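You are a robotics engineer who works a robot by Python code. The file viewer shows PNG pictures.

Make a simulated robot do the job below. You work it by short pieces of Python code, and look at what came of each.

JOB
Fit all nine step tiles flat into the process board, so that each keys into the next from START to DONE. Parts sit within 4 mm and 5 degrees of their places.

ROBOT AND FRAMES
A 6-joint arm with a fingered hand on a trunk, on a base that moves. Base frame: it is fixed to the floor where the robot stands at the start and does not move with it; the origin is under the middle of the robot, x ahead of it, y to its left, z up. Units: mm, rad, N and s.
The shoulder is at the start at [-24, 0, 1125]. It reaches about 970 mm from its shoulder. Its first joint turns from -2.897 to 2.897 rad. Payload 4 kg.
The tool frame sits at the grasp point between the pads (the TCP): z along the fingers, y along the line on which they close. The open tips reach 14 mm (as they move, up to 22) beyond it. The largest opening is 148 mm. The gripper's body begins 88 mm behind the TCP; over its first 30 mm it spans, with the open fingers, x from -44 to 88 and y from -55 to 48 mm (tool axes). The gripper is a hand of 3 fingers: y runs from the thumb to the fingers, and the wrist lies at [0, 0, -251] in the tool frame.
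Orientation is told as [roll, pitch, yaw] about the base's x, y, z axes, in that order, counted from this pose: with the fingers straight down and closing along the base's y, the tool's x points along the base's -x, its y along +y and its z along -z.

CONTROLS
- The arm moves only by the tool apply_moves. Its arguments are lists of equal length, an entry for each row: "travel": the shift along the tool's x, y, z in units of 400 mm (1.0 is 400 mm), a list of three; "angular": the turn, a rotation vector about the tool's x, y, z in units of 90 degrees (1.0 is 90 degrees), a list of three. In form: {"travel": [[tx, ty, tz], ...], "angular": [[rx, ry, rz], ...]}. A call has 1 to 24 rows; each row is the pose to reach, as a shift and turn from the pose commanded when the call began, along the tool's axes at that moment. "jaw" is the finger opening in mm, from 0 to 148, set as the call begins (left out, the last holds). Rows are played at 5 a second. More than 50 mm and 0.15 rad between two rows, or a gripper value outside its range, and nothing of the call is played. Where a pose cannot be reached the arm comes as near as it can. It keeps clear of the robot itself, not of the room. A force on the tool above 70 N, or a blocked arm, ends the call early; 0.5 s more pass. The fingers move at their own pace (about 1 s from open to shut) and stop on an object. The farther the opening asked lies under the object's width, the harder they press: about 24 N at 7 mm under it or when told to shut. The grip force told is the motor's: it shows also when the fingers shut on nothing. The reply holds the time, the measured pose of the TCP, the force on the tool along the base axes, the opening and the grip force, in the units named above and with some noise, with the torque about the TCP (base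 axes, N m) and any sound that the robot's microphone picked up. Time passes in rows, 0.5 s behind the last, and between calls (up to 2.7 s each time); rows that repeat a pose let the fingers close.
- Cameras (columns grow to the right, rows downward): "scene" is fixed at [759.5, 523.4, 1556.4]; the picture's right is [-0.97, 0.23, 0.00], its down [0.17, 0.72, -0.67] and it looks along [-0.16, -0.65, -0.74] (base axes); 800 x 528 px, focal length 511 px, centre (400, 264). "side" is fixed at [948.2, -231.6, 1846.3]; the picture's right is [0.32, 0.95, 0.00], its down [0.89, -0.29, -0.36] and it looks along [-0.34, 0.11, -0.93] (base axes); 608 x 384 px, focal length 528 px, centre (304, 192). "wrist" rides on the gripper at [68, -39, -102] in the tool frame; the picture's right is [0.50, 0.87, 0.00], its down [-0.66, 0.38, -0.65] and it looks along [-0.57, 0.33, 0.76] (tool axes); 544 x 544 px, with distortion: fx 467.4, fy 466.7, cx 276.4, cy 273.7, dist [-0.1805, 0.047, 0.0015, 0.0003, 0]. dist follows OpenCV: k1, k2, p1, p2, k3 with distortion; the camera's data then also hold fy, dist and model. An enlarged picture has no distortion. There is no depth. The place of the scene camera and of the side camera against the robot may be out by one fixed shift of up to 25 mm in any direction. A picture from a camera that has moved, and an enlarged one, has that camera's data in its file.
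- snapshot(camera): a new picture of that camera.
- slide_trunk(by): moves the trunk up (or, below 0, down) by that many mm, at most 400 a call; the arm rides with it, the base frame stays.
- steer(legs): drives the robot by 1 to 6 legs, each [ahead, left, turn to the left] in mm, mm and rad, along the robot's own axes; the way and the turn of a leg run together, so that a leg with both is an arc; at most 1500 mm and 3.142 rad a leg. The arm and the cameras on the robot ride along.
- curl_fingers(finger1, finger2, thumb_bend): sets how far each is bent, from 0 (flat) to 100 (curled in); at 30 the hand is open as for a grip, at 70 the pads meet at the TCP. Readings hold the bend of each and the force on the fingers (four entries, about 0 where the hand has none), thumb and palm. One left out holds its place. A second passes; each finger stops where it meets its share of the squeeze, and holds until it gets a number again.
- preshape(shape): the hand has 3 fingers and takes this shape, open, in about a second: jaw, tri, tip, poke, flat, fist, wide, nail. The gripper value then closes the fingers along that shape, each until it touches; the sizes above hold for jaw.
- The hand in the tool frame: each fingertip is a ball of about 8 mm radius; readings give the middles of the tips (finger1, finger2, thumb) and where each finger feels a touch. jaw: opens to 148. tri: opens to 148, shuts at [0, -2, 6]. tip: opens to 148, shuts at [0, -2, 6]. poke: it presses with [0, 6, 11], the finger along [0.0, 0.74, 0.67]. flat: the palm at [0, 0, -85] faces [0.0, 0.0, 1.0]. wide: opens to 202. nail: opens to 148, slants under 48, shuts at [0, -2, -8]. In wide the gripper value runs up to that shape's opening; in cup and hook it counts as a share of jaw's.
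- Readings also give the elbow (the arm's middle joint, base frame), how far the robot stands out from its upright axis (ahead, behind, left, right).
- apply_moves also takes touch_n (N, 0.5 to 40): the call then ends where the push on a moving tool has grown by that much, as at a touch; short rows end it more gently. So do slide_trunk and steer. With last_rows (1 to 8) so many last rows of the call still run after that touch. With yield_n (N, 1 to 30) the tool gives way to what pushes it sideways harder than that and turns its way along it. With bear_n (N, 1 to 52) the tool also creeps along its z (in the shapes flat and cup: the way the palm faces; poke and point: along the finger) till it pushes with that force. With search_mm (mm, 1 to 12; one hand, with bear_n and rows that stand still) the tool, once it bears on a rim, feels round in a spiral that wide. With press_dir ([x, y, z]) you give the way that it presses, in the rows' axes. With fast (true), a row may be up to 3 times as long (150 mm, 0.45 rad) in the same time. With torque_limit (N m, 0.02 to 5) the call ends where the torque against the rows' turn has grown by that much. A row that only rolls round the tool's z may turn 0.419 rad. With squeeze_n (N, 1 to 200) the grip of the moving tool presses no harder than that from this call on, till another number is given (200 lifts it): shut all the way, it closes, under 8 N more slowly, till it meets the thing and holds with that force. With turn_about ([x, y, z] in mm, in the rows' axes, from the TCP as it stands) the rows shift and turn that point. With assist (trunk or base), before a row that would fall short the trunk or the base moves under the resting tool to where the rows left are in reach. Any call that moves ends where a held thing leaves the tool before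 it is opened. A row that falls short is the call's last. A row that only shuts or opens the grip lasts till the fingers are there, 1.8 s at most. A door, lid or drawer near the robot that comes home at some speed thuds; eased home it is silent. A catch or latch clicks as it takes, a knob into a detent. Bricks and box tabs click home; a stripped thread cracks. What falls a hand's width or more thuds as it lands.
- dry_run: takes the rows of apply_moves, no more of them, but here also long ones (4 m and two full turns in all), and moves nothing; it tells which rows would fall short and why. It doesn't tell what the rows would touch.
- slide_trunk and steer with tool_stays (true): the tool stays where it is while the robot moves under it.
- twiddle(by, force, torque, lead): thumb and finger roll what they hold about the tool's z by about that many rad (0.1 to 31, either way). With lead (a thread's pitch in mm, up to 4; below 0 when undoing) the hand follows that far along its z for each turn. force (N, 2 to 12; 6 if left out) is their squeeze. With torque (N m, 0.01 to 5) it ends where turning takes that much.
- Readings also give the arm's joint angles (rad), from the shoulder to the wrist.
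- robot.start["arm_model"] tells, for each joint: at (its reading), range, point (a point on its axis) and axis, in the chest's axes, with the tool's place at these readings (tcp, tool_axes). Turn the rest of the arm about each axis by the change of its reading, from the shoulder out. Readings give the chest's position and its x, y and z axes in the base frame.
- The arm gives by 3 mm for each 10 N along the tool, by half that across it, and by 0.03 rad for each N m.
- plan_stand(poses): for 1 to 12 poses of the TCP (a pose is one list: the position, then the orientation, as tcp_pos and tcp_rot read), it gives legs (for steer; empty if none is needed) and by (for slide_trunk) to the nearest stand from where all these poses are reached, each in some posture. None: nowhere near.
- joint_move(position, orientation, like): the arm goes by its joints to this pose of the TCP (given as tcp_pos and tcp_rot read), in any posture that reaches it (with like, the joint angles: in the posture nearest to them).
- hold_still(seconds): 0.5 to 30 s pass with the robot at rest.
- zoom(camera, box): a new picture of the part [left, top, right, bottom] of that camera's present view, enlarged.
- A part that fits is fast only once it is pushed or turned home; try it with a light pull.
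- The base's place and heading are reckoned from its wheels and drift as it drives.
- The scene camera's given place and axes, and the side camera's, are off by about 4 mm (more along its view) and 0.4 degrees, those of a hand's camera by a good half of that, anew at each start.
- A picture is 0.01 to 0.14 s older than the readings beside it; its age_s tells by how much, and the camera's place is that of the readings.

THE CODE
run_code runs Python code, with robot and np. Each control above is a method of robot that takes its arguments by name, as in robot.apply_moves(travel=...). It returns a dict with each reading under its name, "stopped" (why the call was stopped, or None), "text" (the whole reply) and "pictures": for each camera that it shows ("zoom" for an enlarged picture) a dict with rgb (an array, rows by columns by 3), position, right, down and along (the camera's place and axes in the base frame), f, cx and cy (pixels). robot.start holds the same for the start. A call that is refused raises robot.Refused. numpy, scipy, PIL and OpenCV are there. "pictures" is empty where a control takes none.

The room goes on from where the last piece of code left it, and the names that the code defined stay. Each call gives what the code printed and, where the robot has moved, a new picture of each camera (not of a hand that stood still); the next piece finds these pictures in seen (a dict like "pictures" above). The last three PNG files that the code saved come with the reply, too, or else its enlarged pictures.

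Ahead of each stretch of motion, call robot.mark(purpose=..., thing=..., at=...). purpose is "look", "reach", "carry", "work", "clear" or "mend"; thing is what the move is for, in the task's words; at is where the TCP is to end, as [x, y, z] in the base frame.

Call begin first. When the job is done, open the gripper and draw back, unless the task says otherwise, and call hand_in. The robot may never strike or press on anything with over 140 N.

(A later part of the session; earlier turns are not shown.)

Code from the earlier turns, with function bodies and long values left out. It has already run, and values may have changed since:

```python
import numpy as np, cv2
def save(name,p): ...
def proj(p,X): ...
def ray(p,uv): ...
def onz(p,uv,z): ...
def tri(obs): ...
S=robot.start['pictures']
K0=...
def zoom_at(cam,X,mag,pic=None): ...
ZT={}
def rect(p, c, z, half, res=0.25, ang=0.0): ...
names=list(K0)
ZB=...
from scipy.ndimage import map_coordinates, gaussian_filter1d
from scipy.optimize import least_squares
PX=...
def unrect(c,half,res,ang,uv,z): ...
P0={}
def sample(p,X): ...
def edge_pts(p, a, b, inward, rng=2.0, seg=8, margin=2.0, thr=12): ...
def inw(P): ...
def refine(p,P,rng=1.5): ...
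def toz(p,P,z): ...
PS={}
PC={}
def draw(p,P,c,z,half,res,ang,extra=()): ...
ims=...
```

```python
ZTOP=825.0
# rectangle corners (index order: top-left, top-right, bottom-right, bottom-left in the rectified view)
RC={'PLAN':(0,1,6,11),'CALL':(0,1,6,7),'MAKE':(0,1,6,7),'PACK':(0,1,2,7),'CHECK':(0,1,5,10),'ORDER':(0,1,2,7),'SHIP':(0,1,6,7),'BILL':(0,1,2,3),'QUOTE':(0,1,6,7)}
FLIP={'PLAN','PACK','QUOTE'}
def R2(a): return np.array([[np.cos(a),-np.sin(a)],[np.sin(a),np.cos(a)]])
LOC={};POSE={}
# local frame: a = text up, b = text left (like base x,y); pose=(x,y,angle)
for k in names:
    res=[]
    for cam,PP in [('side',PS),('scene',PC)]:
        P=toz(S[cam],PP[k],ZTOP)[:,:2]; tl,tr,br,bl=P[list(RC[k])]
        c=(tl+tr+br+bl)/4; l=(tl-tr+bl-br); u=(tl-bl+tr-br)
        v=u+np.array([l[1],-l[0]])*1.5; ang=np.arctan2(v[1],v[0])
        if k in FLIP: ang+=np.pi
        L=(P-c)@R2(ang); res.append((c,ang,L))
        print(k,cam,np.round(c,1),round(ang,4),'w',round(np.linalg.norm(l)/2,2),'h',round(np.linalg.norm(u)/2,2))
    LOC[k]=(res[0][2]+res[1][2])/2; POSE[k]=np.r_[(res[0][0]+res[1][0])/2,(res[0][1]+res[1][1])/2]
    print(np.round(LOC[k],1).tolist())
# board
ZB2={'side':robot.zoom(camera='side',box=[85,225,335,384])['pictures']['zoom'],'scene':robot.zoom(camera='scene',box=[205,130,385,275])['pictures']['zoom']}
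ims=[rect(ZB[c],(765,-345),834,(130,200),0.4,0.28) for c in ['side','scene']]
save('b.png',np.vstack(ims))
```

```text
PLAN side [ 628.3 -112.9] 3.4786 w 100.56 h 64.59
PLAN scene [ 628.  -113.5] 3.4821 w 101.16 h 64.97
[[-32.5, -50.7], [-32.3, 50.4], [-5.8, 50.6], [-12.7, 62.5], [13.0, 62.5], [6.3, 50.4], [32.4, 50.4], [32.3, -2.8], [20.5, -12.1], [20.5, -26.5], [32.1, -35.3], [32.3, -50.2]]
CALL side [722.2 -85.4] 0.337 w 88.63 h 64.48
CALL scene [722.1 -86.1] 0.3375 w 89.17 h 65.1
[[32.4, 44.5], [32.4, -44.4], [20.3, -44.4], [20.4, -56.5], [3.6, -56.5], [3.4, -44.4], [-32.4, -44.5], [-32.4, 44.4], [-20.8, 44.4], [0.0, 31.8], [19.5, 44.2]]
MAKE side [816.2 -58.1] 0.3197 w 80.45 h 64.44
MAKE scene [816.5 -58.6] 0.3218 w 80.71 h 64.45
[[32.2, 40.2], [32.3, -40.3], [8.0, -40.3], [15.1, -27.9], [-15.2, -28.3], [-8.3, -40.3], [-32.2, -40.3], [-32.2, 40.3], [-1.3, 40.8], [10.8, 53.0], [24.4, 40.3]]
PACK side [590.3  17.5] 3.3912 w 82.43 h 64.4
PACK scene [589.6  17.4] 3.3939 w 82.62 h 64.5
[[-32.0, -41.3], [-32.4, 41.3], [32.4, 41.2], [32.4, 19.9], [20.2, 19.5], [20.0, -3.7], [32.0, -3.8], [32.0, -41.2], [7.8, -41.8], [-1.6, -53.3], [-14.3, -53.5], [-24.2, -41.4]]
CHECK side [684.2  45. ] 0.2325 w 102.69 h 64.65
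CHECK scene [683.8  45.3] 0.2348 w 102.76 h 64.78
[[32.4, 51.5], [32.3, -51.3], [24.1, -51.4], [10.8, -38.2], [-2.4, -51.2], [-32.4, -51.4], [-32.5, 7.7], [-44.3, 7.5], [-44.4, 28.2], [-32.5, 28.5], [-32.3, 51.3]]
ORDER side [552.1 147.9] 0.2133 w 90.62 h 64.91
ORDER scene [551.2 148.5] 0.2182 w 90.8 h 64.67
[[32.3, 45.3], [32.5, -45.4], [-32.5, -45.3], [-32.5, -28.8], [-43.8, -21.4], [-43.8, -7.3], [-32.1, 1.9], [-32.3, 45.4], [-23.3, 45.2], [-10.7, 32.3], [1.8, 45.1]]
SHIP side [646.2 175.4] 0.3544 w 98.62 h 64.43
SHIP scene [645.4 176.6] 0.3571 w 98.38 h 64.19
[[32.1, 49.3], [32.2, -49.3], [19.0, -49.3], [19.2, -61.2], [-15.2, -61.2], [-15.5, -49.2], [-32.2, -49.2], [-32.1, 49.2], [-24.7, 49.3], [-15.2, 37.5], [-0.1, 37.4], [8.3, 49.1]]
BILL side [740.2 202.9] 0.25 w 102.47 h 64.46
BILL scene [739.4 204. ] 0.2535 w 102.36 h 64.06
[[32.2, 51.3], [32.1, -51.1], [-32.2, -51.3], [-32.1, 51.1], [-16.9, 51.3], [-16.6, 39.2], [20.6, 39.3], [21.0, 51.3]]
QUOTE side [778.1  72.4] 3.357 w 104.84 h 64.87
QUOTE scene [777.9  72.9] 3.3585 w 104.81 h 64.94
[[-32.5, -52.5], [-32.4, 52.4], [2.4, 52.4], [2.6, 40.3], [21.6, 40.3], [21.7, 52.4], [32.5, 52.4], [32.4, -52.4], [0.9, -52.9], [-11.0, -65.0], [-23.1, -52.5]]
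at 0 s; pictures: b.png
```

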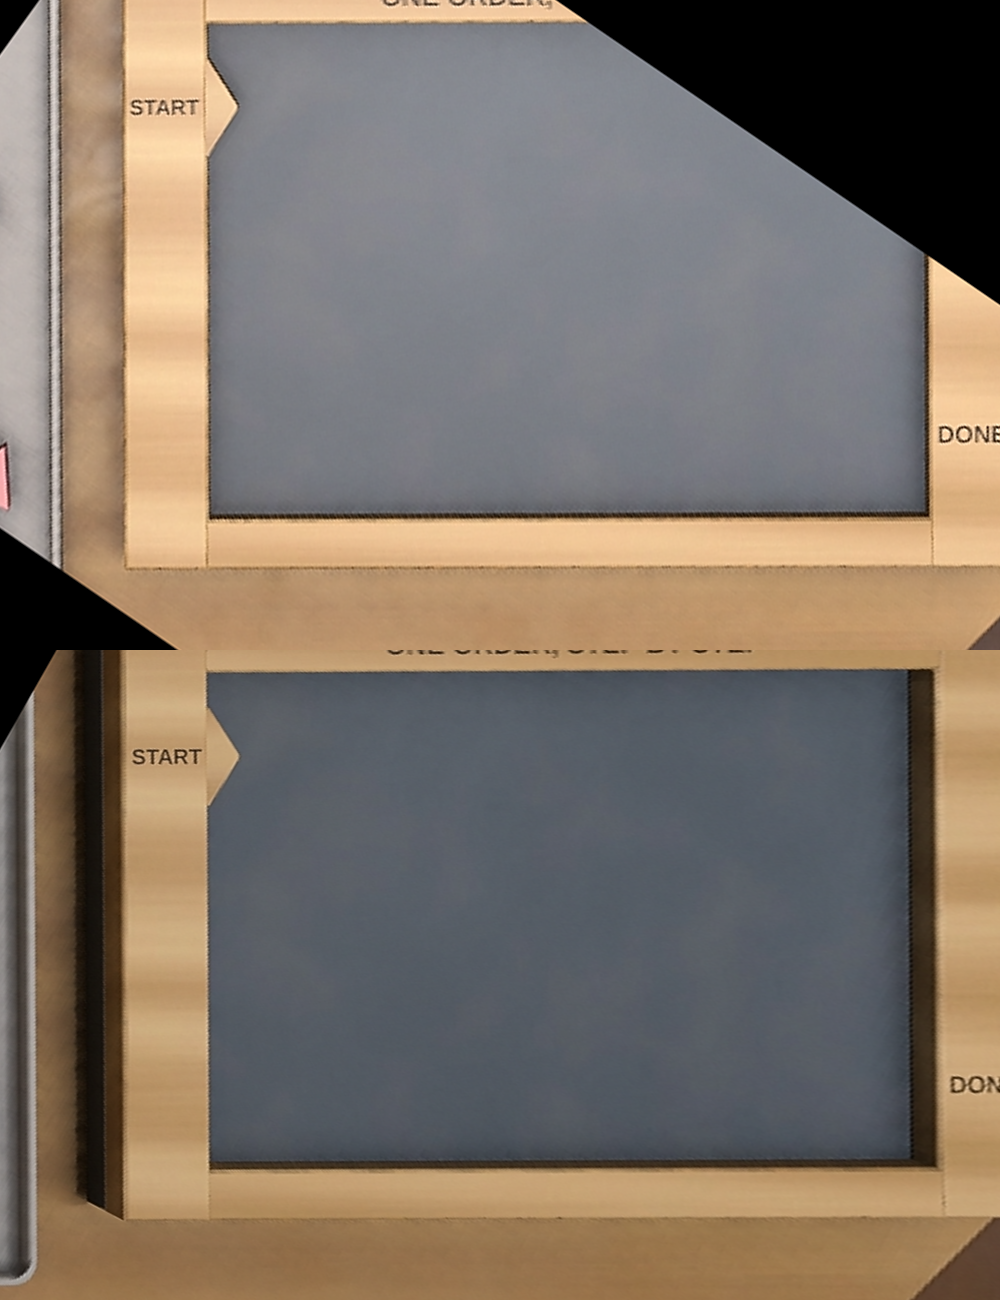

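```python
TA=0.282
def ab(X): return np.array(X[:2])@R2(TA)
def xy(a,b): return R2(TA)@np.array([a,b])
for n,uv in {'trip1':(424,181),'trip2':(545,221),'trip3':(551,266),'trip4':(660,337),'trip5':(519,141),'toeR':(560,402),'toeL':(588,465)}.items():
    X=onz(S['scene'],uv,10); print(n,np.round(X),np.round(ab(X)))
for n,uv in {'trip':(106,142),'trip_':(38,140),'toeR':(260,151),'toeL':(310,136)}.items():
    X=onz(S['side'],uv,10); print(n,np.round(X),np.round(ab(X)))
print('kneeR',tri([(S['scene'],(590,335)),(S['side'],(255,100))]))
print('kneeL',tri([(S['scene'],(622,402)),(S['side'],(314,82))]))
for uv in [(420,93),(150,260),(102,297)]: X=onz(S['side'],uv,817); print('edge',np.round(X),np.round(ab(X)))
for k in names: print(k,np.round(ab(POSE[k])))
poses=[[740,203,835,0,0,0.28],[816,-58,835,0,0,0.28],[552,148,835,0,0,0.28],[878,-443,850,0,0,0.28],[750,-480,850,0,0,0.28],[740,203,920,0,0,0.28],[878,-443,920,0,0,0.28]]
r=robot.plan_stand(poses=poses); print(r['text'])
r=robot.zoom(camera='scene',box=[480,60,800,528]); save('z1.png',r['pictures']['zoom'])
r=robot.zoom(camera='side',box=[130,0,430,190]); save('z2.png',r['pictures']['zoom'])
```

```text
trip1 [  196. -1327.    10.] [ -181. -1329.]
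trip2 [-250. -933.   10.] [-499. -826.]
trip3 [-162. -680.   10.] [-344. -608.]
trip4 [-397. -269.   10.] [-456. -147.]
trip5 [ -373. -1528.    10.] [ -783. -1364.]
toeR [  65. -118.   10.] [  30. -132.]
toeL [73. 91. 10.] [96. 67.]
trip [-160. -670.   10.] [-341. -599.]
trip_ [-252. -919.   10.] [-498. -812.]
toeR [  65. -116.   10.] [  30. -129.]
toeL [65. 87. 10.] [86. 66.]
kneeR (array([  89.83212624, -106.14432231,  422.62941411]), [np.float64(1.1662511258111556), np.float64(1.166251125811184)])
kneeL (array([ 98.32929771,  87.01427577, 425.59507963]), [np.float64(7.765053999629098), np.float64(7.765053999629018)])
edge [429. 217. 817.] [472.  89.]
edge [ 614. -443.  817.] [ 466. -597.]
edge [ 656. -548.  817.] [ 478. -709.]
PLAN [ 572. -284.]
CALL [ 670. -283.]
MAKE [ 768. -283.]
PACK [ 572. -147.]
CHECK [ 670. -147.]
ORDER [571. -11.]
SHIP [669. -11.]
BILL [767. -10.]
QUOTE [ 767. -147.]
legs: [[300.0, -300.0, 0.0]]
by: 0.0
at 0 s; pictures: scene, wrist, side, z1.png, z2.png
```

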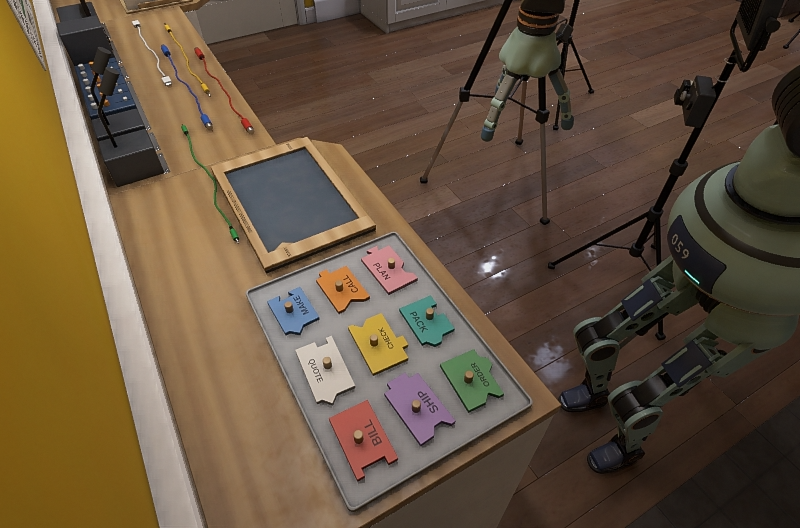

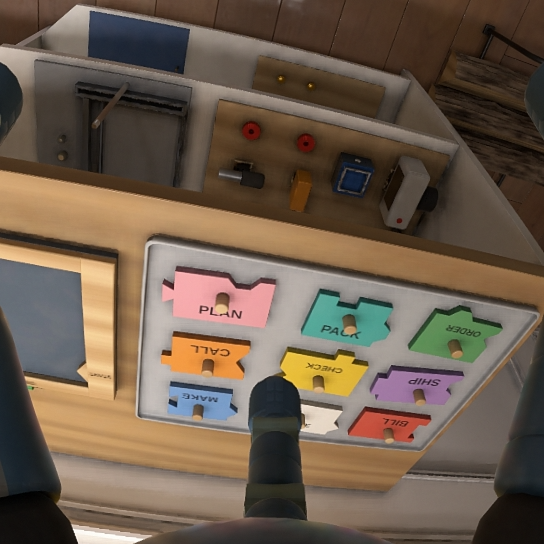

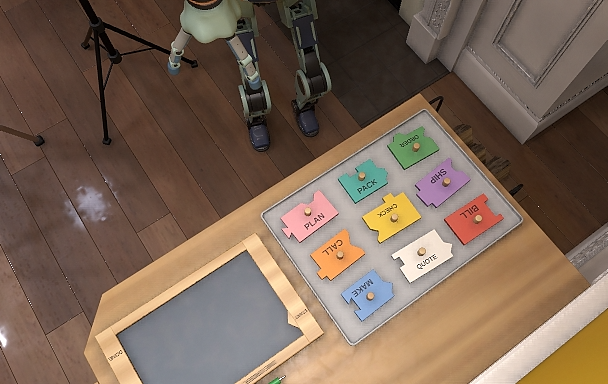

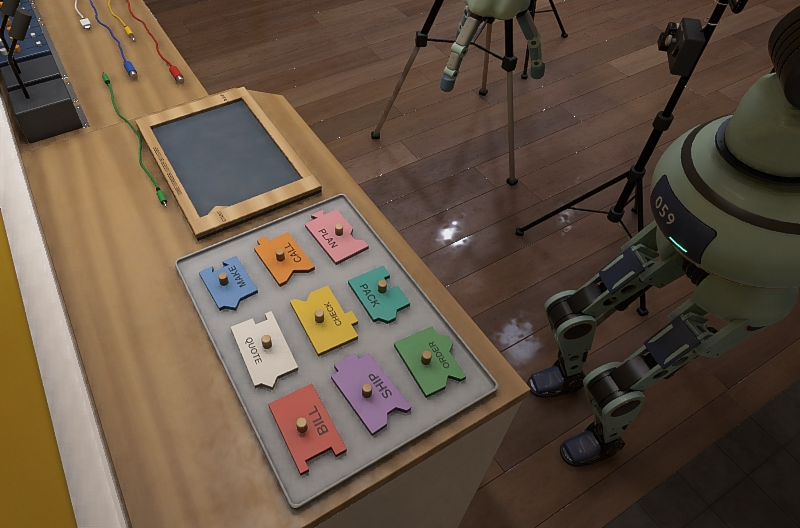

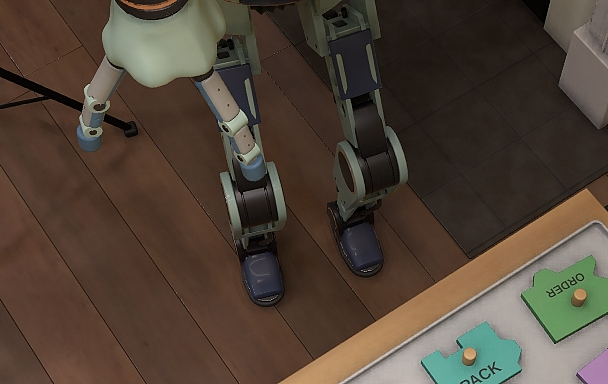

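```python
from scipy.spatial.transform import Rotation as Rot
AM=robot.start['arm_model']
def fk(q):
    R=np.eye(3); t=np.zeros(3)
    for i in range(7):
        ax=np.array(AM['axis'][i],float)
        if np.linalg.norm(ax)<0.5: continue
        Ri=Rot.from_rotvec(ax/np.linalg.norm(ax)*(q[i]-AM['at'][i])).as_matrix(); p=np.array(AM['point'][i])
        t=t+R@(p-Ri@p); R=R@Ri
    return R@np.array(AM['tcp'])+t, R@np.array(AM['tool_axes']).T
R0=np.diag([-1.,1,-1])
def Rtool(rpy): return Rot.from_euler('xyz',rpy).as_matrix()@R0
def rpy_of(R): return Rot.from_matrix(R@R0.T).as_euler('xyz')
CH=np.array(robot.start['chest axes']).T; CP=np.array(robot.start['chest position'])
print(CP+CH@fk(AM['at'])[0], rpy_of(CH@fk(AM['at'])[1]))
idx=[0,1,3,4,5,6]
def ik(p,R,cp,ch,q0):
    q=np.array(q0,float)
    def f(x):
        q[idx]=x; pp,RR=fk(q); return np.r_[cp+ch@pp-p,300*Rot.from_matrix((ch@RR).T@R).as_rotvec()]
    s=least_squares(f,q[idx].copy()); q[idx]=s.x; return q,np.linalg.norm(s.fun)
def chest_at(a,b,h):
    Rz=Rot.from_euler('z',h).as_matrix(); return np.r_[xy(a,b),0]+Rz@CP, Rz@CH
for a0,b0 in [(225,-335),(240,-335)]:
    cp,ch=chest_at(a0,b0,TA); print('stand',a0,b0,xy(a0,b0))
    for n,(a,b) in {'BILL':(767,-10),'ORDER':(571,-11),'PLAN':(572,-284),'MAKE':(768,-283),'b00':(725,-470),'b02':(725,-668),'b22':(592,-662),'b20':(592,-467)}.items():
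        for z in (835,900):
            q,e=ik(np.r_[xy(a,b),z],Rtool([0,0,TA]),cp,ch,AM['at']); print(n,z,np.round(q,2),round(e,1))
# belly silhouette
for uv in [(668,232),(672,205),(672,260),(685,290)]:
    d=ray(S['scene'],uv); o=S['scene']['position']; 
    print(uv,[np.round(o+d*(y-o[1])/d[1]) for y in (-100,-50,0,50)])
```

```text
[ 382.76714 -192.5     1057.01102] [ 0.00000000e+00 -9.91232212e-05  0.00000000e+00]
stand 225 -335 [ 309.33554501 -259.15539854]
BILL 835 [-0.52  0.99  0.    1.09 -0.08  0.94 -1.01] 0.0
BILL 900 [-0.53  0.89  0.    1.1  -0.08  1.04 -1.01] 0.0
ORDER 835 [-0.72  0.67  0.    1.85 -0.17  0.53 -0.71] 0.0
ORDER 900 [-0.73  0.54  0.    1.85 -0.14  0.66 -0.73] 0.0
PLAN 835 [-0.14  0.48  0.    2.26 -0.07  0.27 -1.37] 0.0
PLAN 900 [-0.14  0.31  0.    2.26 -0.04  0.44 -1.39] 0.0
MAKE 835 [-0.09  0.78  0.    1.53 -0.02  0.7  -1.47] 0.0
MAKE 900 [-0.09  0.66  0.    1.54 -0.02  0.81 -1.47] 0.0
b00 835 [ 0.25  0.73  0.    1.66  0.06  0.63 -1.86] 0.0
b00 900 [ 0.25  0.6   0.    1.66  0.05  0.75 -1.86] 0.0
b02 835 [ 0.56  0.91  0.    1.28  0.09  0.84 -2.19] 0.0
b02 900 [ 0.57  0.8   0.    1.29  0.09  0.94 -2.19] 0.0
b22 835 [ 0.69  0.7   0.    1.78  0.16  0.56 -2.39] 0.0
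b22 900 [ 0.7   0.57  0.    1.79  0.13  0.69 -2.37] 0.0
b20 835 [ 0.32  0.53  0.    2.13  0.12  0.35 -2.  ] 0.0
b20 900 [ 0.33  0.38  0.    2.14  0.09  0.51 -1.97] 0.0
stand 240 -335 [ 323.74305709 -254.98124046]
BILL 835 [-0.53  0.96  0.    1.17 -0.09  0.9  -0.99] 0.0
BILL 900 [-0.54  0.85  0.    1.18 -0.08  1.   -0.99] 0.0
ORDER 835 [-0.74  0.66  0.    1.89 -0.19  0.5  -0.68] 0.0
ORDER 900 [-0.75  0.52  0.    1.9  -0.15  0.63 -0.7 ] 0.0
PLAN 835 [-0.14  0.47  0.    2.3  -0.08  0.24 -1.35] 0.0
PLAN 900 [-0.15  0.29  0.    2.31 -0.05  0.42 -1.38] 0.0
MAKE 835 [-0.09  0.75  0.    1.6  -0.02  0.66 -1.46] 0.0
MAKE 900 [-0.1   0.63  0.    1.6  -0.02  0.78 -1.46] 0.0
b00 835 [ 0.26  0.7   0.    1.72  0.06  0.6  -1.88] 0.0
b00 900 [ 0.26  0.58  0.    1.72  0.05  0.72 -1.87] 0.0
b02 835 [ 0.58  0.88  0.    1.35  0.1   0.81 -2.21] 0.0
b02 900 [ 0.58  0.77  0.    1.35  0.09  0.91 -2.21] 0.0
b22 835 [ 0.71  0.68  0.    1.83  0.17  0.54 -2.42] 0.0
b22 900 [ 0.72  0.55  0.    1.83  0.14  0.67 -2.4 ] 0.0
b20 835 [ 0.33  0.52  0.    2.18  0.14  0.32 -2.03] 0.0
b20 900 [ 0.34  0.35  0.    2.18  0.1   0.48 -1.99] 0.0
(668, 232) [array([  23., -100.,  796.]), array([ 82., -50., 857.]), array([141.,   0., 918.]), array([200.,  50., 979.])]
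(672, 205) [array([  50., -100.,  877.]), array([107., -50., 932.]), array([164.,   0., 986.]), array([ 220.,   50., 1041.])]
(672, 260) [array([ -32., -100.,  693.]), array([ 32., -50., 763.]), array([ 95.,   0., 832.]), array([158.,  50., 901.])]
(685, 290) [array([-130., -100.,  557.]), array([-58., -50., 637.]), array([ 13.,   0., 717.]), array([ 84.,  50., 797.])]
at 0 s; pictures: none, as the robot has not moved
```

```python
BC={'SF':(842,-203),'SN':(654,-255),'DN':(735,-534),'DF':(925,-480)}
ZC={}
for k,(x,y) in BC.items():
    ZC[k]={'scene':zoom_at('scene',(x,y,834),8),'side':zoom_at('side',(x,y,834),6)}
ims=[cv2.resize(np.asarray(ZC[k]['scene']['rgb']),None,fx=0.8,fy=0.8,interpolation=cv2.INTER_AREA) for k in BC]
save('z1.png',np.vstack([np.hstack(ims[:2]),np.hstack(ims[2:])]))
ims=[np.asarray(ZC[k]['side']['rgb']) for k in BC]
save('z2.png',np.vstack([np.hstack(ims[:2]),np.hstack(ims[2:])]))
r=robot.zoom(camera='wrist',box=[180,260,270,350]); zk=r['pictures']['zoom']
r=robot.zoom(camera='wrist',box=[40,320,140,420]); zk2=r['pictures']['zoom']
save('z3.png',np.hstack([zk['rgb'],zk2['rgb']]))
```

```text
at 0 s; pictures: z1.png, z2.png, z3.png
```

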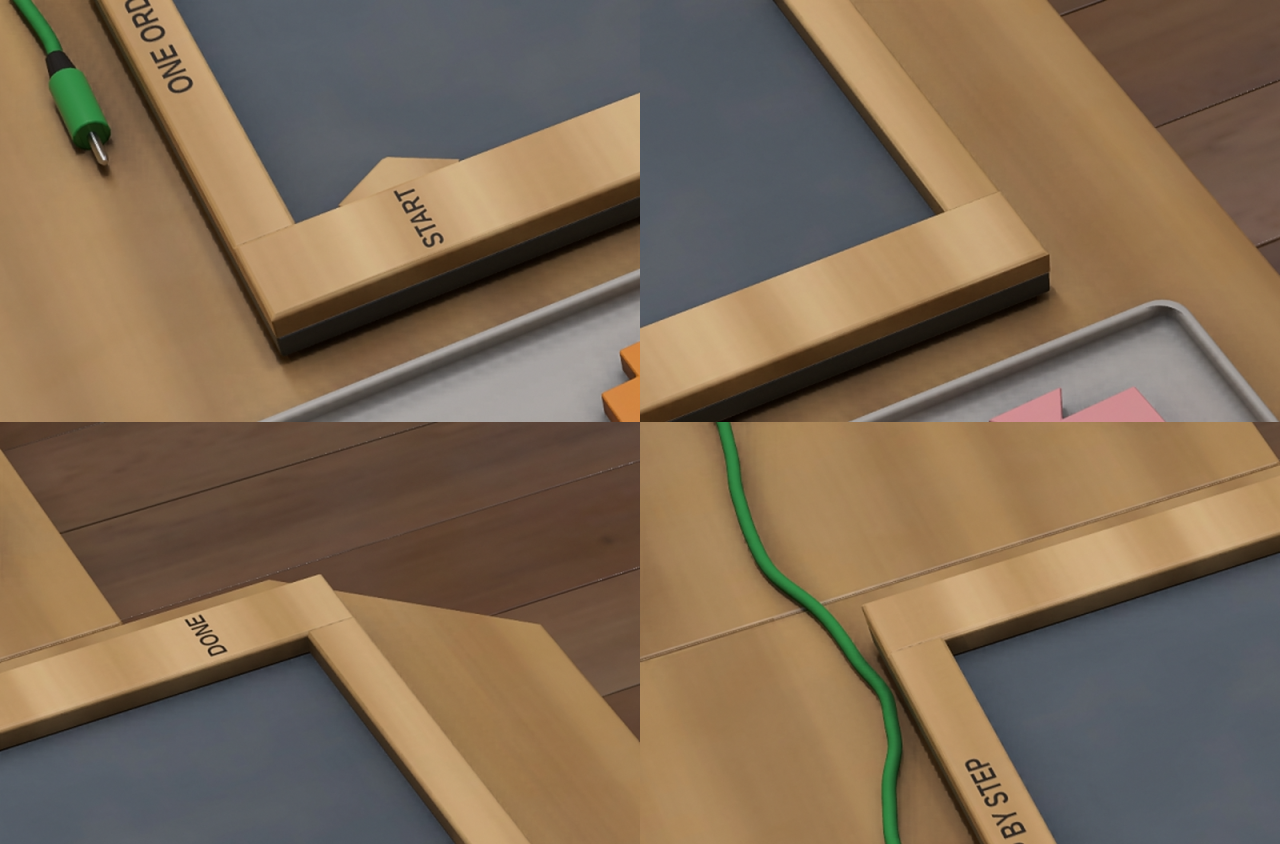

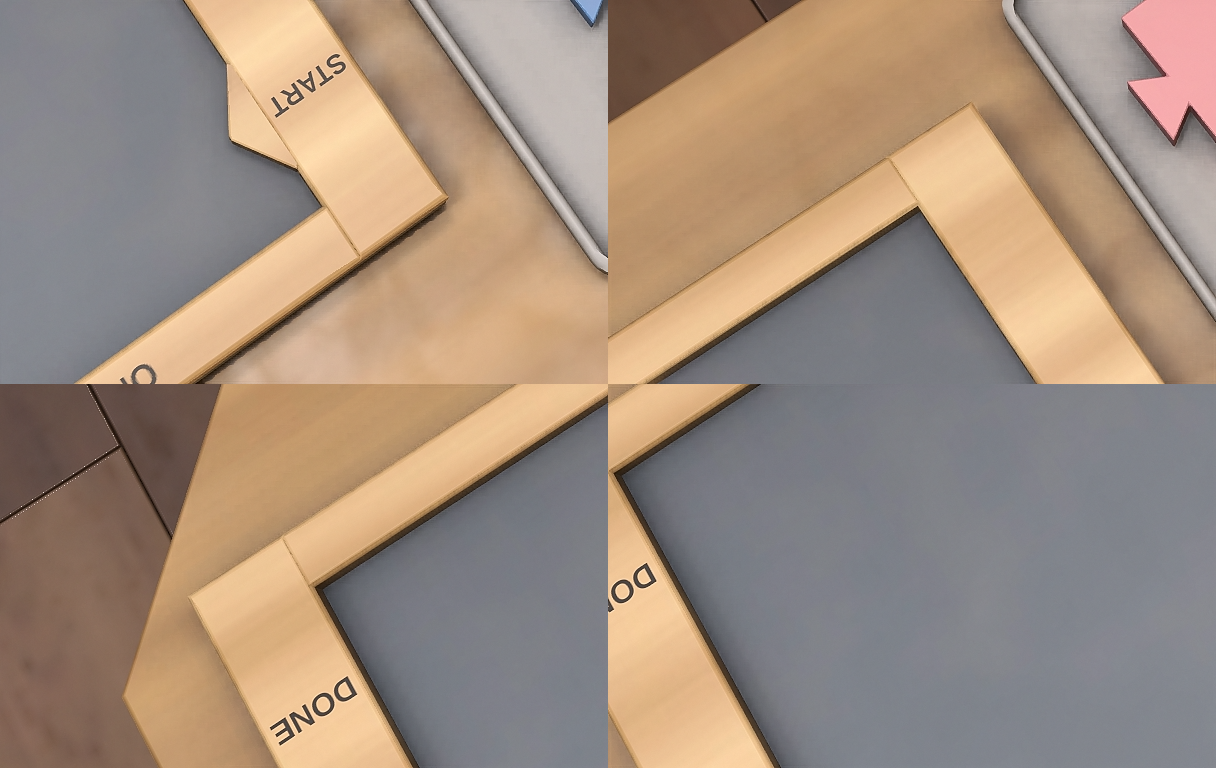

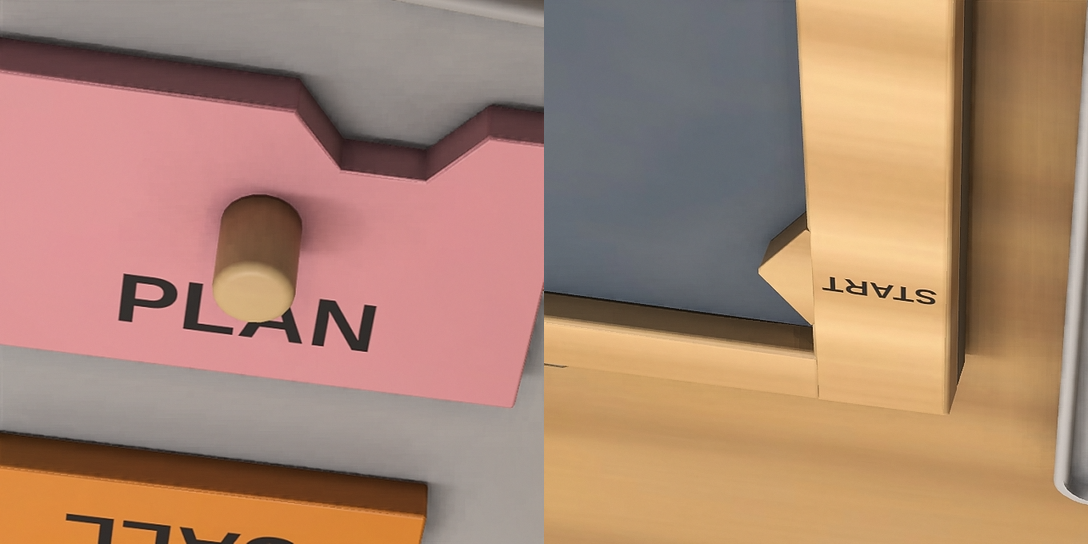

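```python
def knob_sil(p,c,z0,r,h,bev=1.0,n=48):
    # silhouette of the knob as seen on the plane z0: points and outward normals
    th=np.linspace(0,2*np.pi,n,endpoint=False); N=np.stack([np.cos(th),np.sin(th)],-1); C=p['position']
    best=None
    for hh,rr in [(0,r),(h-bev,r),(h-0.3*bev,r-0.3*bev),(h,r-bev)]:
        s=(C[2]-z0)/(C[2]-z0-hh); cc=C[:2]+(c-C[:2])*s; sup=N@cc+rr*s; pt=cc+N*rr*s
        if best is None: best=[sup,pt]
        else:
            m=sup>best[0]; best[0]=np.where(m,sup,best[0]); best[1]=np.where(m[:,None],pt,best[1])
    return best[1],N,best[0]
def knob_edges(p,c,z0,r,h,rng=1.5):
    pt,N,_=knob_sil(p,c,z0,r,h); s=np.arange(-rng-0.6,rng+0.61,0.1); out=[]
    for j,(q,n) in enumerate(zip(pt,N)):
        t=np.array([-n[1],n[0]]); X=q+np.linspace(-0.5,0.5,7)[:,None,None]*t+s[None,:,None]*n
        pr=sample(p,np.concatenate([X,np.full(X.shape[:2]+(1,),z0)],-1)).mean(0)
        if np.isnan(pr).any(): continue
        g=np.linalg.norm(gaussian_filter1d(pr,2.0,axis=0,order=1,mode='nearest'),axis=1)*10
        i=6+np.argmax(g[6:-6]); out.append((j,(q+s[i]*n)@n,g[i]))
    return np.array(out)
KN={}
for k in names:
    views=[]
    for cam,PP in [('side',PS),('scene',PC)]:
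        P=toz(S[cam],PP[k],ZTOP)[:,:2]; views.append((ZT[k][cam],(P-LOC[k]@R2(POSE[k][2]).T).mean(0)))
    x=np.r_[0,0,7,18.]
    for it,rng in enumerate([4,3,2,1,1]):
        E=[knob_edges(p,c+R2(POSE[k][2])@x[:2],ZTOP,x[2],x[3],rng) for p,c in views]
        def f(x): return np.concatenate([knob_sil(p,c+R2(POSE[k][2])@x[:2],ZTOP,x[2],x[3])[2][e[:,0].astype(int)]-e[:,1] for (p,c),e in zip(views,E)])
        s=least_squares(f,x,loss='cauchy',f_scale=0.3 if it>1 else 1); x=s.x
    KN[k]=x; print(k,np.round(x,2),np.round(np.median(abs(s.fun)),2))
```

```text
PLAN [ 6.38  0.    6.84 17.57] 0.1
CALL [ 5.91  0.04  6.8  17.54] 0.11
MAKE [ 5.76  0.24  6.85 17.67] 0.1
PACK [ 6.21 -0.18  6.79 17.76] 0.1
CHECK [ 5.82  0.03  6.77 17.66] 0.1
ORDER [ 6.02  0.03  6.78 28.98] 0.18
SHIP [ 5.78  0.02  6.73 17.99] 0.11
BILL [ 2.21 -0.12 10.43 11.43] 0.47
QUOTE [ 6.11 -0.26  6.81 17.97] 0.1
at 0 s; pictures: none, as the robot has not moved
```

```python
def line_pts(p,a,b,n,rng=3.0,seg=10,margin=4,mode='max'):
    L=np.linalg.norm(b-a); t=(b-a)/L; m=max(1,int((L-2*margin)/seg)); es=np.linspace(margin,L-margin,m+1); s=np.arange(-rng-0.6,rng+0.61,0.1); out=[]
    for j in range(m):
        ts=np.linspace(es[j],es[j+1],24); pr=sample(p,a+ts[:,None,None]*t+s[None,:,None]*n)
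        if np.isnan(pr).any(): continue
        out.append((ts.mean(),pr.mean(0)))
    return s,out
# profile plots across the four inner edges
B0=[unrect((765,-345),(130,200),0.4,0.28,q,834) for q in [(208,22),(932,19),(933,517),(210,519)]]
B0=np.array(B0); print(B0)
import itertools
N=inw(B0); rows=[]
for i in range(4):
    a,b=B0[i],B0[(i+1)%4]; t=(b-a)/np.linalg.norm(b-a); row=[]
    for cam in ['side','scene']:
        for f in (0.3 if i==3 else 0.15,0.6 if i==3 else 0.85):
            c=a+(b-a)*f
            try: p=zoom_at(cam,c,6)
            except Exception as e: print(e)
            s=np.arange(-12,12,0.08); ts=np.linspace(-8,8,60)
            im=np.nan_to_num(sample(p,c+ts[:,None,None]*t+s[None,:,None]*N[i]))
            pr=im.mean(0); im=np.repeat(pr[None],60,0); im[:8,150]=255
            g=np.linalg.norm(gaussian_filter1d(pr,2.0,axis=0,order=1,mode='nearest'),axis=1)*10
            pk=[(round(s[j],2),int(g[j])) for j in range(1,len(s)-1) if g[j]>g[j-1] and g[j]>=g[j+1] and g[j]>20]
            print(i,cam,f,[(float(u),v) for u,v in pk]); row.append(im)
    rows.append(np.hstack(row))
save('z1.png',np.vstack(rows))
```

```text
[[ 849.20157937 -199.2544202   834.        ]
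 [ 930.38744172 -477.24444836  834.        ]
 [ 739.05574067 -532.67891573  834.        ]
 [ 658.36484275 -254.96276748  834.        ]]
0 side 0.15 [(-0.88, 55), (-0.24, 69), (0.72, 120)]
0 side 0.85 []
0 scene 0.15 [(-0.72, 40), (0.16, 163)]
0 scene 0.85 [(-0.08, 161)]
1 side 0.15 []
1 side 0.85 [(-10.64, 52), (-9.36, 78), (-8.16, 74), (-6.88, 54), (-3.76, 108), (-2.48, 160), (-0.4, 37), (0.24, 75), (1.52, 239), (2.72, 26), (3.2, 117)]
1 scene 0.15 [(-2.96, 35), (-1.36, 90), (8.48, 48), (9.44, 94)]
1 scene 0.85 [(-11.68, 29), (-8.56, 60), (-7.44, 83), (-4.08, 30), (-2.72, 33), (-1.68, 82), (8.0, 43), (8.96, 89)]
2 side 0.15 [(-1.44, 82), (0.0, 173), (1.52, 21), (2.08, 142)]
2 side 0.85 [(-2.0, 52), (-1.2, 48), (-0.16, 240), (1.44, 24), (2.0, 122)]
2 scene 0.15 [(-1.68, 51), (0.0, 115), (3.2, 64)]
2 scene 0.85 [(-1.52, 32), (-0.24, 159), (3.04, 64)]
3 side 0.3 [(-2.08, 40), (-1.2, 37), (-0.4, 264), (0.16, 105)]
3 side 0.6 [(-2.08, 58), (-0.32, 222), (0.16, 119)]
3 scene 0.3 [(-0.48, 187)]
3 scene 0.6 [(-0.56, 152)]
at 0 s; pictures: z1.png
```

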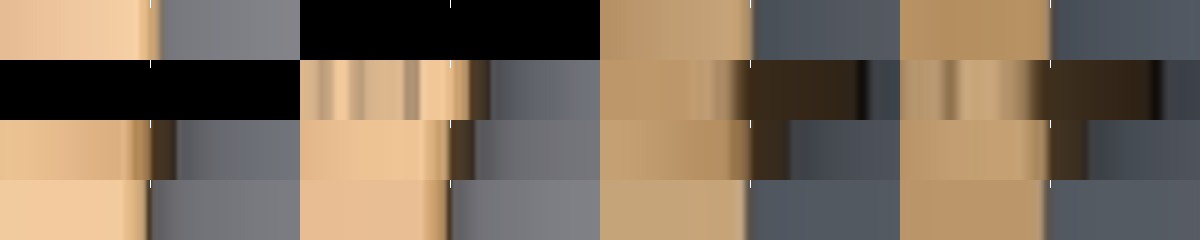

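```python
goal=xy(228,-335); d=goal-np.array([-1.7,-1.7]); th=TA
V=np.array([[np.sin(th)/th,-(1-np.cos(th))/th],[(1-np.cos(th))/th,np.sin(th)/th]])
leg=np.linalg.solve(V,d); print(goal,leg)
tcp_end=np.r_[goal+R2(th)@np.array([384.7,-190]),1058]
robot.mark(purpose='reach',thing='step tile CALL',at=[float(v) for v in tcp_end])
r=robot.steer(legs=[[float(leg[0]),float(leg[1]),th]]); last=r
print(r['text'])
```

```text
[ 312.21704743 -258.32056692] [ 275.65045672 -299.17998783]
t: 7.4
tcp_pos: [728.1, -329.9, 1057.6]
tcp_rot: [0.0, 0.0, 0.281]
wrist_force: [-0.1, -0.2, 0.3]
torque: [-0.02, -0.02, -0.01]
opening: 147.8
grip_force: 0.0
shape: jaw
bend: [30.0, 30.0, 30.0]
finger forces: [0.0, 0.0, 0.1, 0.1, 0.1, 0.0]
fingertips: [[71.3, 40.7, 6.1], [-71.0, 41.2, 6.0], [0.4, -82.4, 6.4]]
joint angles: [0.468, 0.175, 0.0, 1.88, 0.072, 0.97, -2.077]
elbow: [426.1, -263.8, 1471.7]
trunk travel left (down, up): [-275.0, 42.0]
robot x, y, heading: [306.9, -250.5, 0.283]
stands out: [466.0, 278.0, 355.0, 283.0]
chest position: [253.1, -266.5, 1129.0]
chest axes: [[0.9525, 0.2744, -0.1322], [-0.2768, 0.9609, 0.0], [0.1271, 0.0366, 0.9912]]
stops so far: 1
stopped in leg 1: the robot was blocked (the scanner: something stands in the base's way); the commanded pose is now the measured one
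at 7 s; pictures: scene, wrist, side
```

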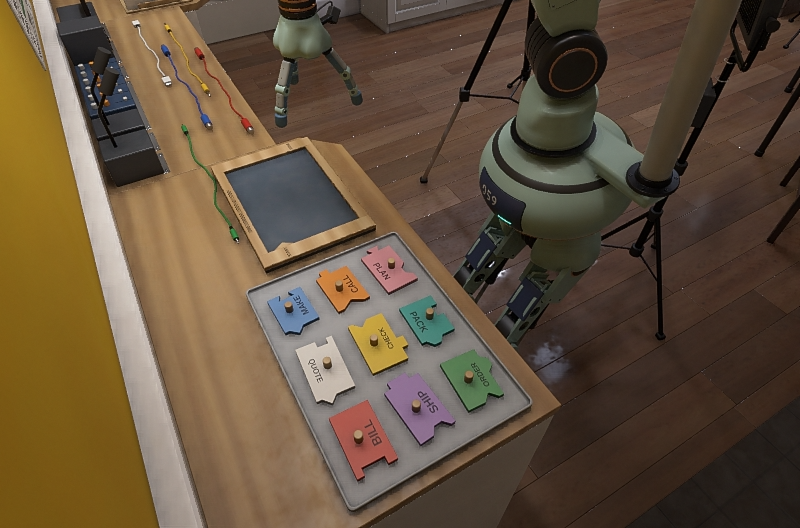

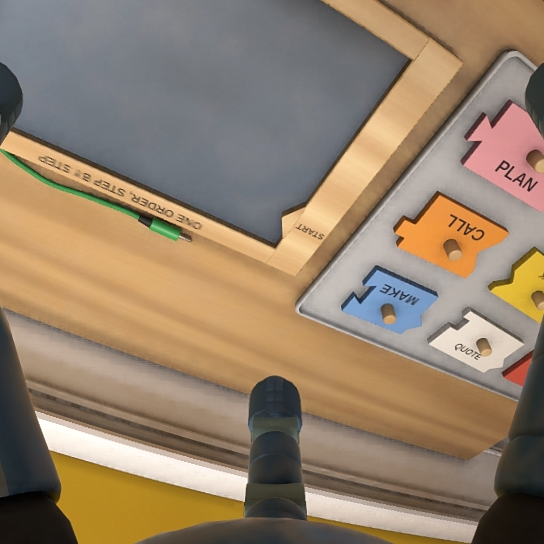

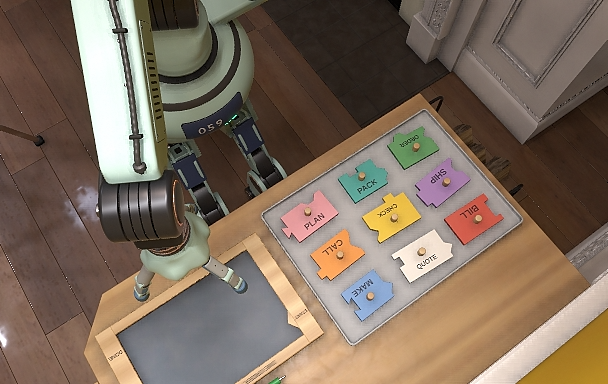

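```python
NOMW={'CALL':90,'QUOTE':106,'ORDER':92,'PLAN':102,'MAKE':82,'CHECK':104,'PACK':84,'SHIP':100,'BILL':104}
CELL={'CALL':(66,99),'QUOTE':(66,1),'ORDER':(66,-98),'PLAN':(0,-93),'MAKE':(0,-1),'CHECK':(0,92),'PACK':(-66,102),'SHIP':(-66,10),'BILL':(-66,-92)}
SEQ=list(CELL)
INS=0.6
MOD={}
for k in names:
    L=LOC[k].copy(); hw=NOMW[k]/2-INS; hh=33-INS; w0=np.mean(np.abs(L[list(RC[k]),1])); h0=np.mean(np.abs(L[list(RC[k]),0]))
    L[:,1]*=hw/w0; L[:,0]*=hh/h0
    for j in range(len(L)):
        if abs(abs(L[j,0])-hh)<0.7: L[j,0]=np.sign(L[j,0])*hh
        if abs(abs(L[j,1])-hw)<0.7: L[j,1]=np.sign(L[j,1])*hw
    for j in range(len(L)):
        i=(j+1)%len(L)
        for c in (0,1):
            if abs(L[j,c]-L[i,c])<0.6: L[j,c]=L[i,c]=(L[j,c]+L[i,c])/2
    MOD[k]=L
COL={k:np.nanmedian(sample(ZT[k]['side'],np.array([np.r_[POSE[k][:2]+R2(POSE[k][2])@np.array([a,b]),ZTOP] for a in (-2,4,10) for b in (-24,-20,20,24)])),0) for k in names}
def T6(x):  # x,y,z,roll,pitch,yaw
    return Rot.from_euler('xyz',x[3:6]).as_matrix(),np.array(x[:3],float)
def rays(p,X):
    d=X-p['position']; return d/np.linalg.norm(d,axis=-1,keepdims=True)
def sample_fast(p,X):
    if '_f' not in p: p['_f']=np.asarray(p['rgb']).astype(np.float32)
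    uv=proj(p,X.reshape(-1,3)); im=p['_f']; H,W=im.shape[:2]
    ok=(uv[:,0]>2)&(uv[:,0]<W-2)&(uv[:,1]>2)&(uv[:,1]<H-2)&((X.reshape(-1,3)-p['position'])@p['along']>20)
    out=np.full((len(uv),3),np.nan,np.float32)
    if ok.any():
        for c in range(3): out[ok,c]=map_coordinates(im[...,c],[uv[ok,1]-0.5,uv[ok,0]-0.5],order=1)
    return out.reshape(X.shape[:-1]+(3,))
def chroma(c): c=np.asarray(c,float); return c/(c.sum(-1,keepdims=True)+1e-6)
def tile_obs(pics,k,x,rng=1.5,step=3.0,ctol=0.07):
    R,t=T6(x); P=np.c_[MOD[k],np.zeros(len(MOD[k]))]; N=inw(P); out=[]
    s=np.arange(-rng-1.0,rng+0.61,0.08)
    for p in pics:
        cand=[]
        for i in range(len(P)):
            a,b=P[i],P[(i+1)%len(P)]; L=np.linalg.norm(b-a); tt=(b-a)/L; mg=1.2+0.5*rng
            if L<2*mg+1.5: continue
            m=max(1,int((L-2*mg)/step)); es=np.linspace(mg,L-mg,m+1); ts=es[:-1,None]+(es[1]-es[0])*np.linspace(0,1,10)[None]
            X=(a+ts[:,:,None,None]*tt-s[None,None,:,None]*N[i])@R.T+t
            PR=sample_fast(p,X).mean(1)
            for j in range(m):
                pr=PR[j]
                if np.isnan(pr).any(): continue
                ci=pr[:6].mean(0)
                if np.linalg.norm(chroma(ci)-chroma(COL[k]))>ctol or ci.sum()<0.4*COL[k].sum(): continue
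                g=np.linalg.norm(gaussian_filter1d(pr,2.0,axis=0,order=1,mode='nearest'),axis=1)/0.08
                gm=g[6:-6].max(); pk=[u for u in range(6,len(s)-6) if g[u]>=g[u-1] and g[u]>g[u+1] and g[u]>max(25,0.45*gm)]
                if not pk: continue
                u=pk[0]; dd=0.5*(g[u-1]-g[u+1])/(g[u-1]-2*g[u]+g[u+1])
                q=(a+ts[j].mean()*tt-(s[u]+0.08*dd)*N[i])@R.T+t
                cand.append((p,rays(p,q),a,tt,N[i],q,i))
        out+=cand
    return out
def pack(ob):
    return dict(C=np.array([o[0]['position'] for o in ob]),D=np.array([o[1] for o in ob]),A=np.array([o[2] for o in ob]),T=np.array([o[3] for o in ob]),N=np.array([o[4] for o in ob]),Q=np.array([o[5] for o in ob]),I=np.array([o[6] for o in ob]))
def tile_res(O,x):
    R,t=T6(x); C=(O['C']-t)@R; D=O['D']@R; n=np.cross(O['T'],D); n/=np.linalg.norm(n,axis=1,keepdims=True)
    n*=np.sign(np.sum(n*O['N'],1))[:,None]
    return np.sum((O['A']-C)*n,1)   # >0: seen edge lies outside the model
def fit_tile(pics,k,x0,free=(0,1,2,5),rngs=(3,1.5,0.8,0.6),verbose=True,ctol=0.07):
    x=np.array(x0,float); free=list(free)
    for rng in rngs:
        ob=tile_obs(pics,k,x,rng,ctol=ctol)
        if len(ob)<8: print(k,'too few',len(ob)); return None,None
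        O=pack(ob)
        def f(v): y=x.copy(); y[free]=v; return tile_res(O,y)
        s=least_squares(f,x[free],loss='cauchy',f_scale=0.12*max(1,rng),x_scale=np.array([1,1,1,.02,.02,.02])[free]); x[free]=s.x
    if verbose: print(k,np.round(x[:3],2),np.round(x[3:],4),'n',len(ob),'edges',len(set(O['I'])),'med',round(float(np.median(abs(s.fun))),3),'p80',round(float(np.percentile(abs(s.fun),80)),3))
    return x,O
def coarse_tile(pics,k,x0,span=10,st=1.0,yaws=(0,)):
    P=np.c_[MOD[k],np.zeros(len(MOD[k]))]; N=inw(P); A=[];NN=[]
    for i in range(len(P)):
        a,b=P[i],P[(i+1)%len(P)]; m=max(1,int(np.linalg.norm(b-a)/6))
        for f in (np.arange(m)+0.5)/m: A.append(a+(b-a)*f); NN.append(N[i])
    A=np.array(A);NN=np.array(NN); g=np.arange(-span,span+0.01,st); G=np.array([[u,v,0] for u in g for v in g]); best=None
    for dy in yaws:
        y=np.array(x0,float); y[5]+=dy; R,t=T6(y); sc=np.zeros(len(G))
        for p in pics:
            ci=sample_fast(p,((A+st*NN)@R.T+t)[None]+G[:,None]); co=sample_fast(p,((A-st*NN)@R.T+t)[None]+G[:,None])
            ok=(np.linalg.norm(chroma(ci)-chroma(COL[k]),axis=-1)<0.07)&(ci.sum(-1)>0.5*COL[k].sum())
            sc+=np.nansum(np.where(ok,np.clip(ci.sum(-1)-co.sum(-1),-20,60)*0.5+np.minimum(np.linalg.norm(chroma(ci)-chroma(co),axis=-1)*400,30),0),1)
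        j=np.argmax(sc)
        if best is None or sc[j]>best[0]: y[:3]+=G[j]; best=(sc[j],y)
    return best[1]
def wzoom(box): return robot.zoom(camera='wrist',box=[int(v) for v in box])['pictures']['zoom']
def overlay(p,polys,pts=None,scale=1):
    im=np.asarray(p['rgb']).astype(np.uint8).copy()
    if scale!=1: im=cv2.resize(im,None,fx=scale,fy=scale,interpolation=cv2.INTER_CUBIC)
    for Q in polys:
        Q=np.vstack([np.linspace(Q[i],Q[(i+1)%len(Q)],8,endpoint=False) for i in range(len(Q))])
        if ((Q-p['position'])@p['along']<15).any(): continue
        uv=proj(p,Q)*scale-0.5; cv2.polylines(im,[np.round(np.clip(uv,-5000,5000)*16).astype(np.int32)],True,(0,255,255),1,cv2.LINE_AA,4)
    if pts is not None and len(pts):
        for uv in proj(p,pts)*scale-0.5:
            if abs(uv).max()<5000: cv2.circle(im,tuple(int(v) for v in np.round(uv*16)),24,(255,0,0),-1,cv2.LINE_AA,4)
    return im
def poly(k,x): R,t=T6(x); return np.c_[MOD[k],np.zeros(len(MOD[k]))]@R.T+t
W0=seen['wrist']; st0=last
V0=[wzoom(b) for b in [(330,170,544,384),(380,60,544,224),(230,130,380,280),(330,0,480,150),(0,90,150,240),(130,130,280,280)]]
print({a:(b if a!='rgb' else b.shape) for a,b in V0[0].items()}); print({a:(b if a!='rgb' else b.shape) for a,b in W0.items()})
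TW={}
for k in ['CALL','MAKE','QUOTE','PLAN']:
    x=coarse_tile([W0],k,[*POSE[k][:2],819,0,0,POSE[k][2]],span=20); 
    TW[k],O=fit_tile(V0[:2],k,x); print('   diff',np.round(TW[k][:2]-POSE[k][:2],2),round(TW[k][5]-POSE[k][2],4))
Rt=Rtool(last['tcp_rot']); tips=np.array(last['fingertips'])@Rt.T+last['tcp_pos']
save('z1.png',overlay(W0,[poly(k,x) for k,x in TW.items()],tips,2))
```

```text
{'position': array([ 674.1, -387.3, 1160.6]), 'right': array([-0.7202,  0.6937, -0.0009]), 'down': array([0.5248, 0.5457, 0.6533]), 'along': array([ 0.4537,  0.47  , -0.7571]), 'f': 1086.5, 'cx': -125.0, 'cy': 264.5, 'age_s': 0.031, 'rgb': (544, 544, 3)}
{'position': array([ 674.1, -387.3, 1160.6]), 'right': array([-0.7202,  0.6937, -0.0009]), 'down': array([0.5248, 0.5457, 0.6533]), 'along': array([ 0.4537,  0.47  , -0.7571]), 'f': 467.4, 'cx': 276.4, 'cy': 273.7, 'fy': 466.7, 'dist': array([-0.1805,  0.047 ,  0.0015,  0.0003,  0.    ]), 'model': 'radial', 'age_s': 0.031, 'rgb': (544, 544, 3)}
CALL [731.44 -84.97 812.62] [0.     0.     0.3382] n 133 edges 11 med 0.052 p80 0.359
   diff [9.3  0.79] 0.0009
MAKE [826.02 -56.7  811.61] [0.     0.     0.3215] n 98 edges 11 med 0.065 p80 0.126
   diff [9.64 1.62] 0.0007
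QUOTE [787.48  72.08 813.09] [0.     0.     3.3575] n 108 edges 11 med 0.035 p80 0.075
   diff [ 9.47 -0.55] -0.0003
PLAN [ 637.25 -109.74  809.33] [0.     0.     3.4789] n 100 edges 8 med 0.045 p80 0.072
   diff [9.12 3.46] -0.0015
at 7 s; pictures: z1.png
```

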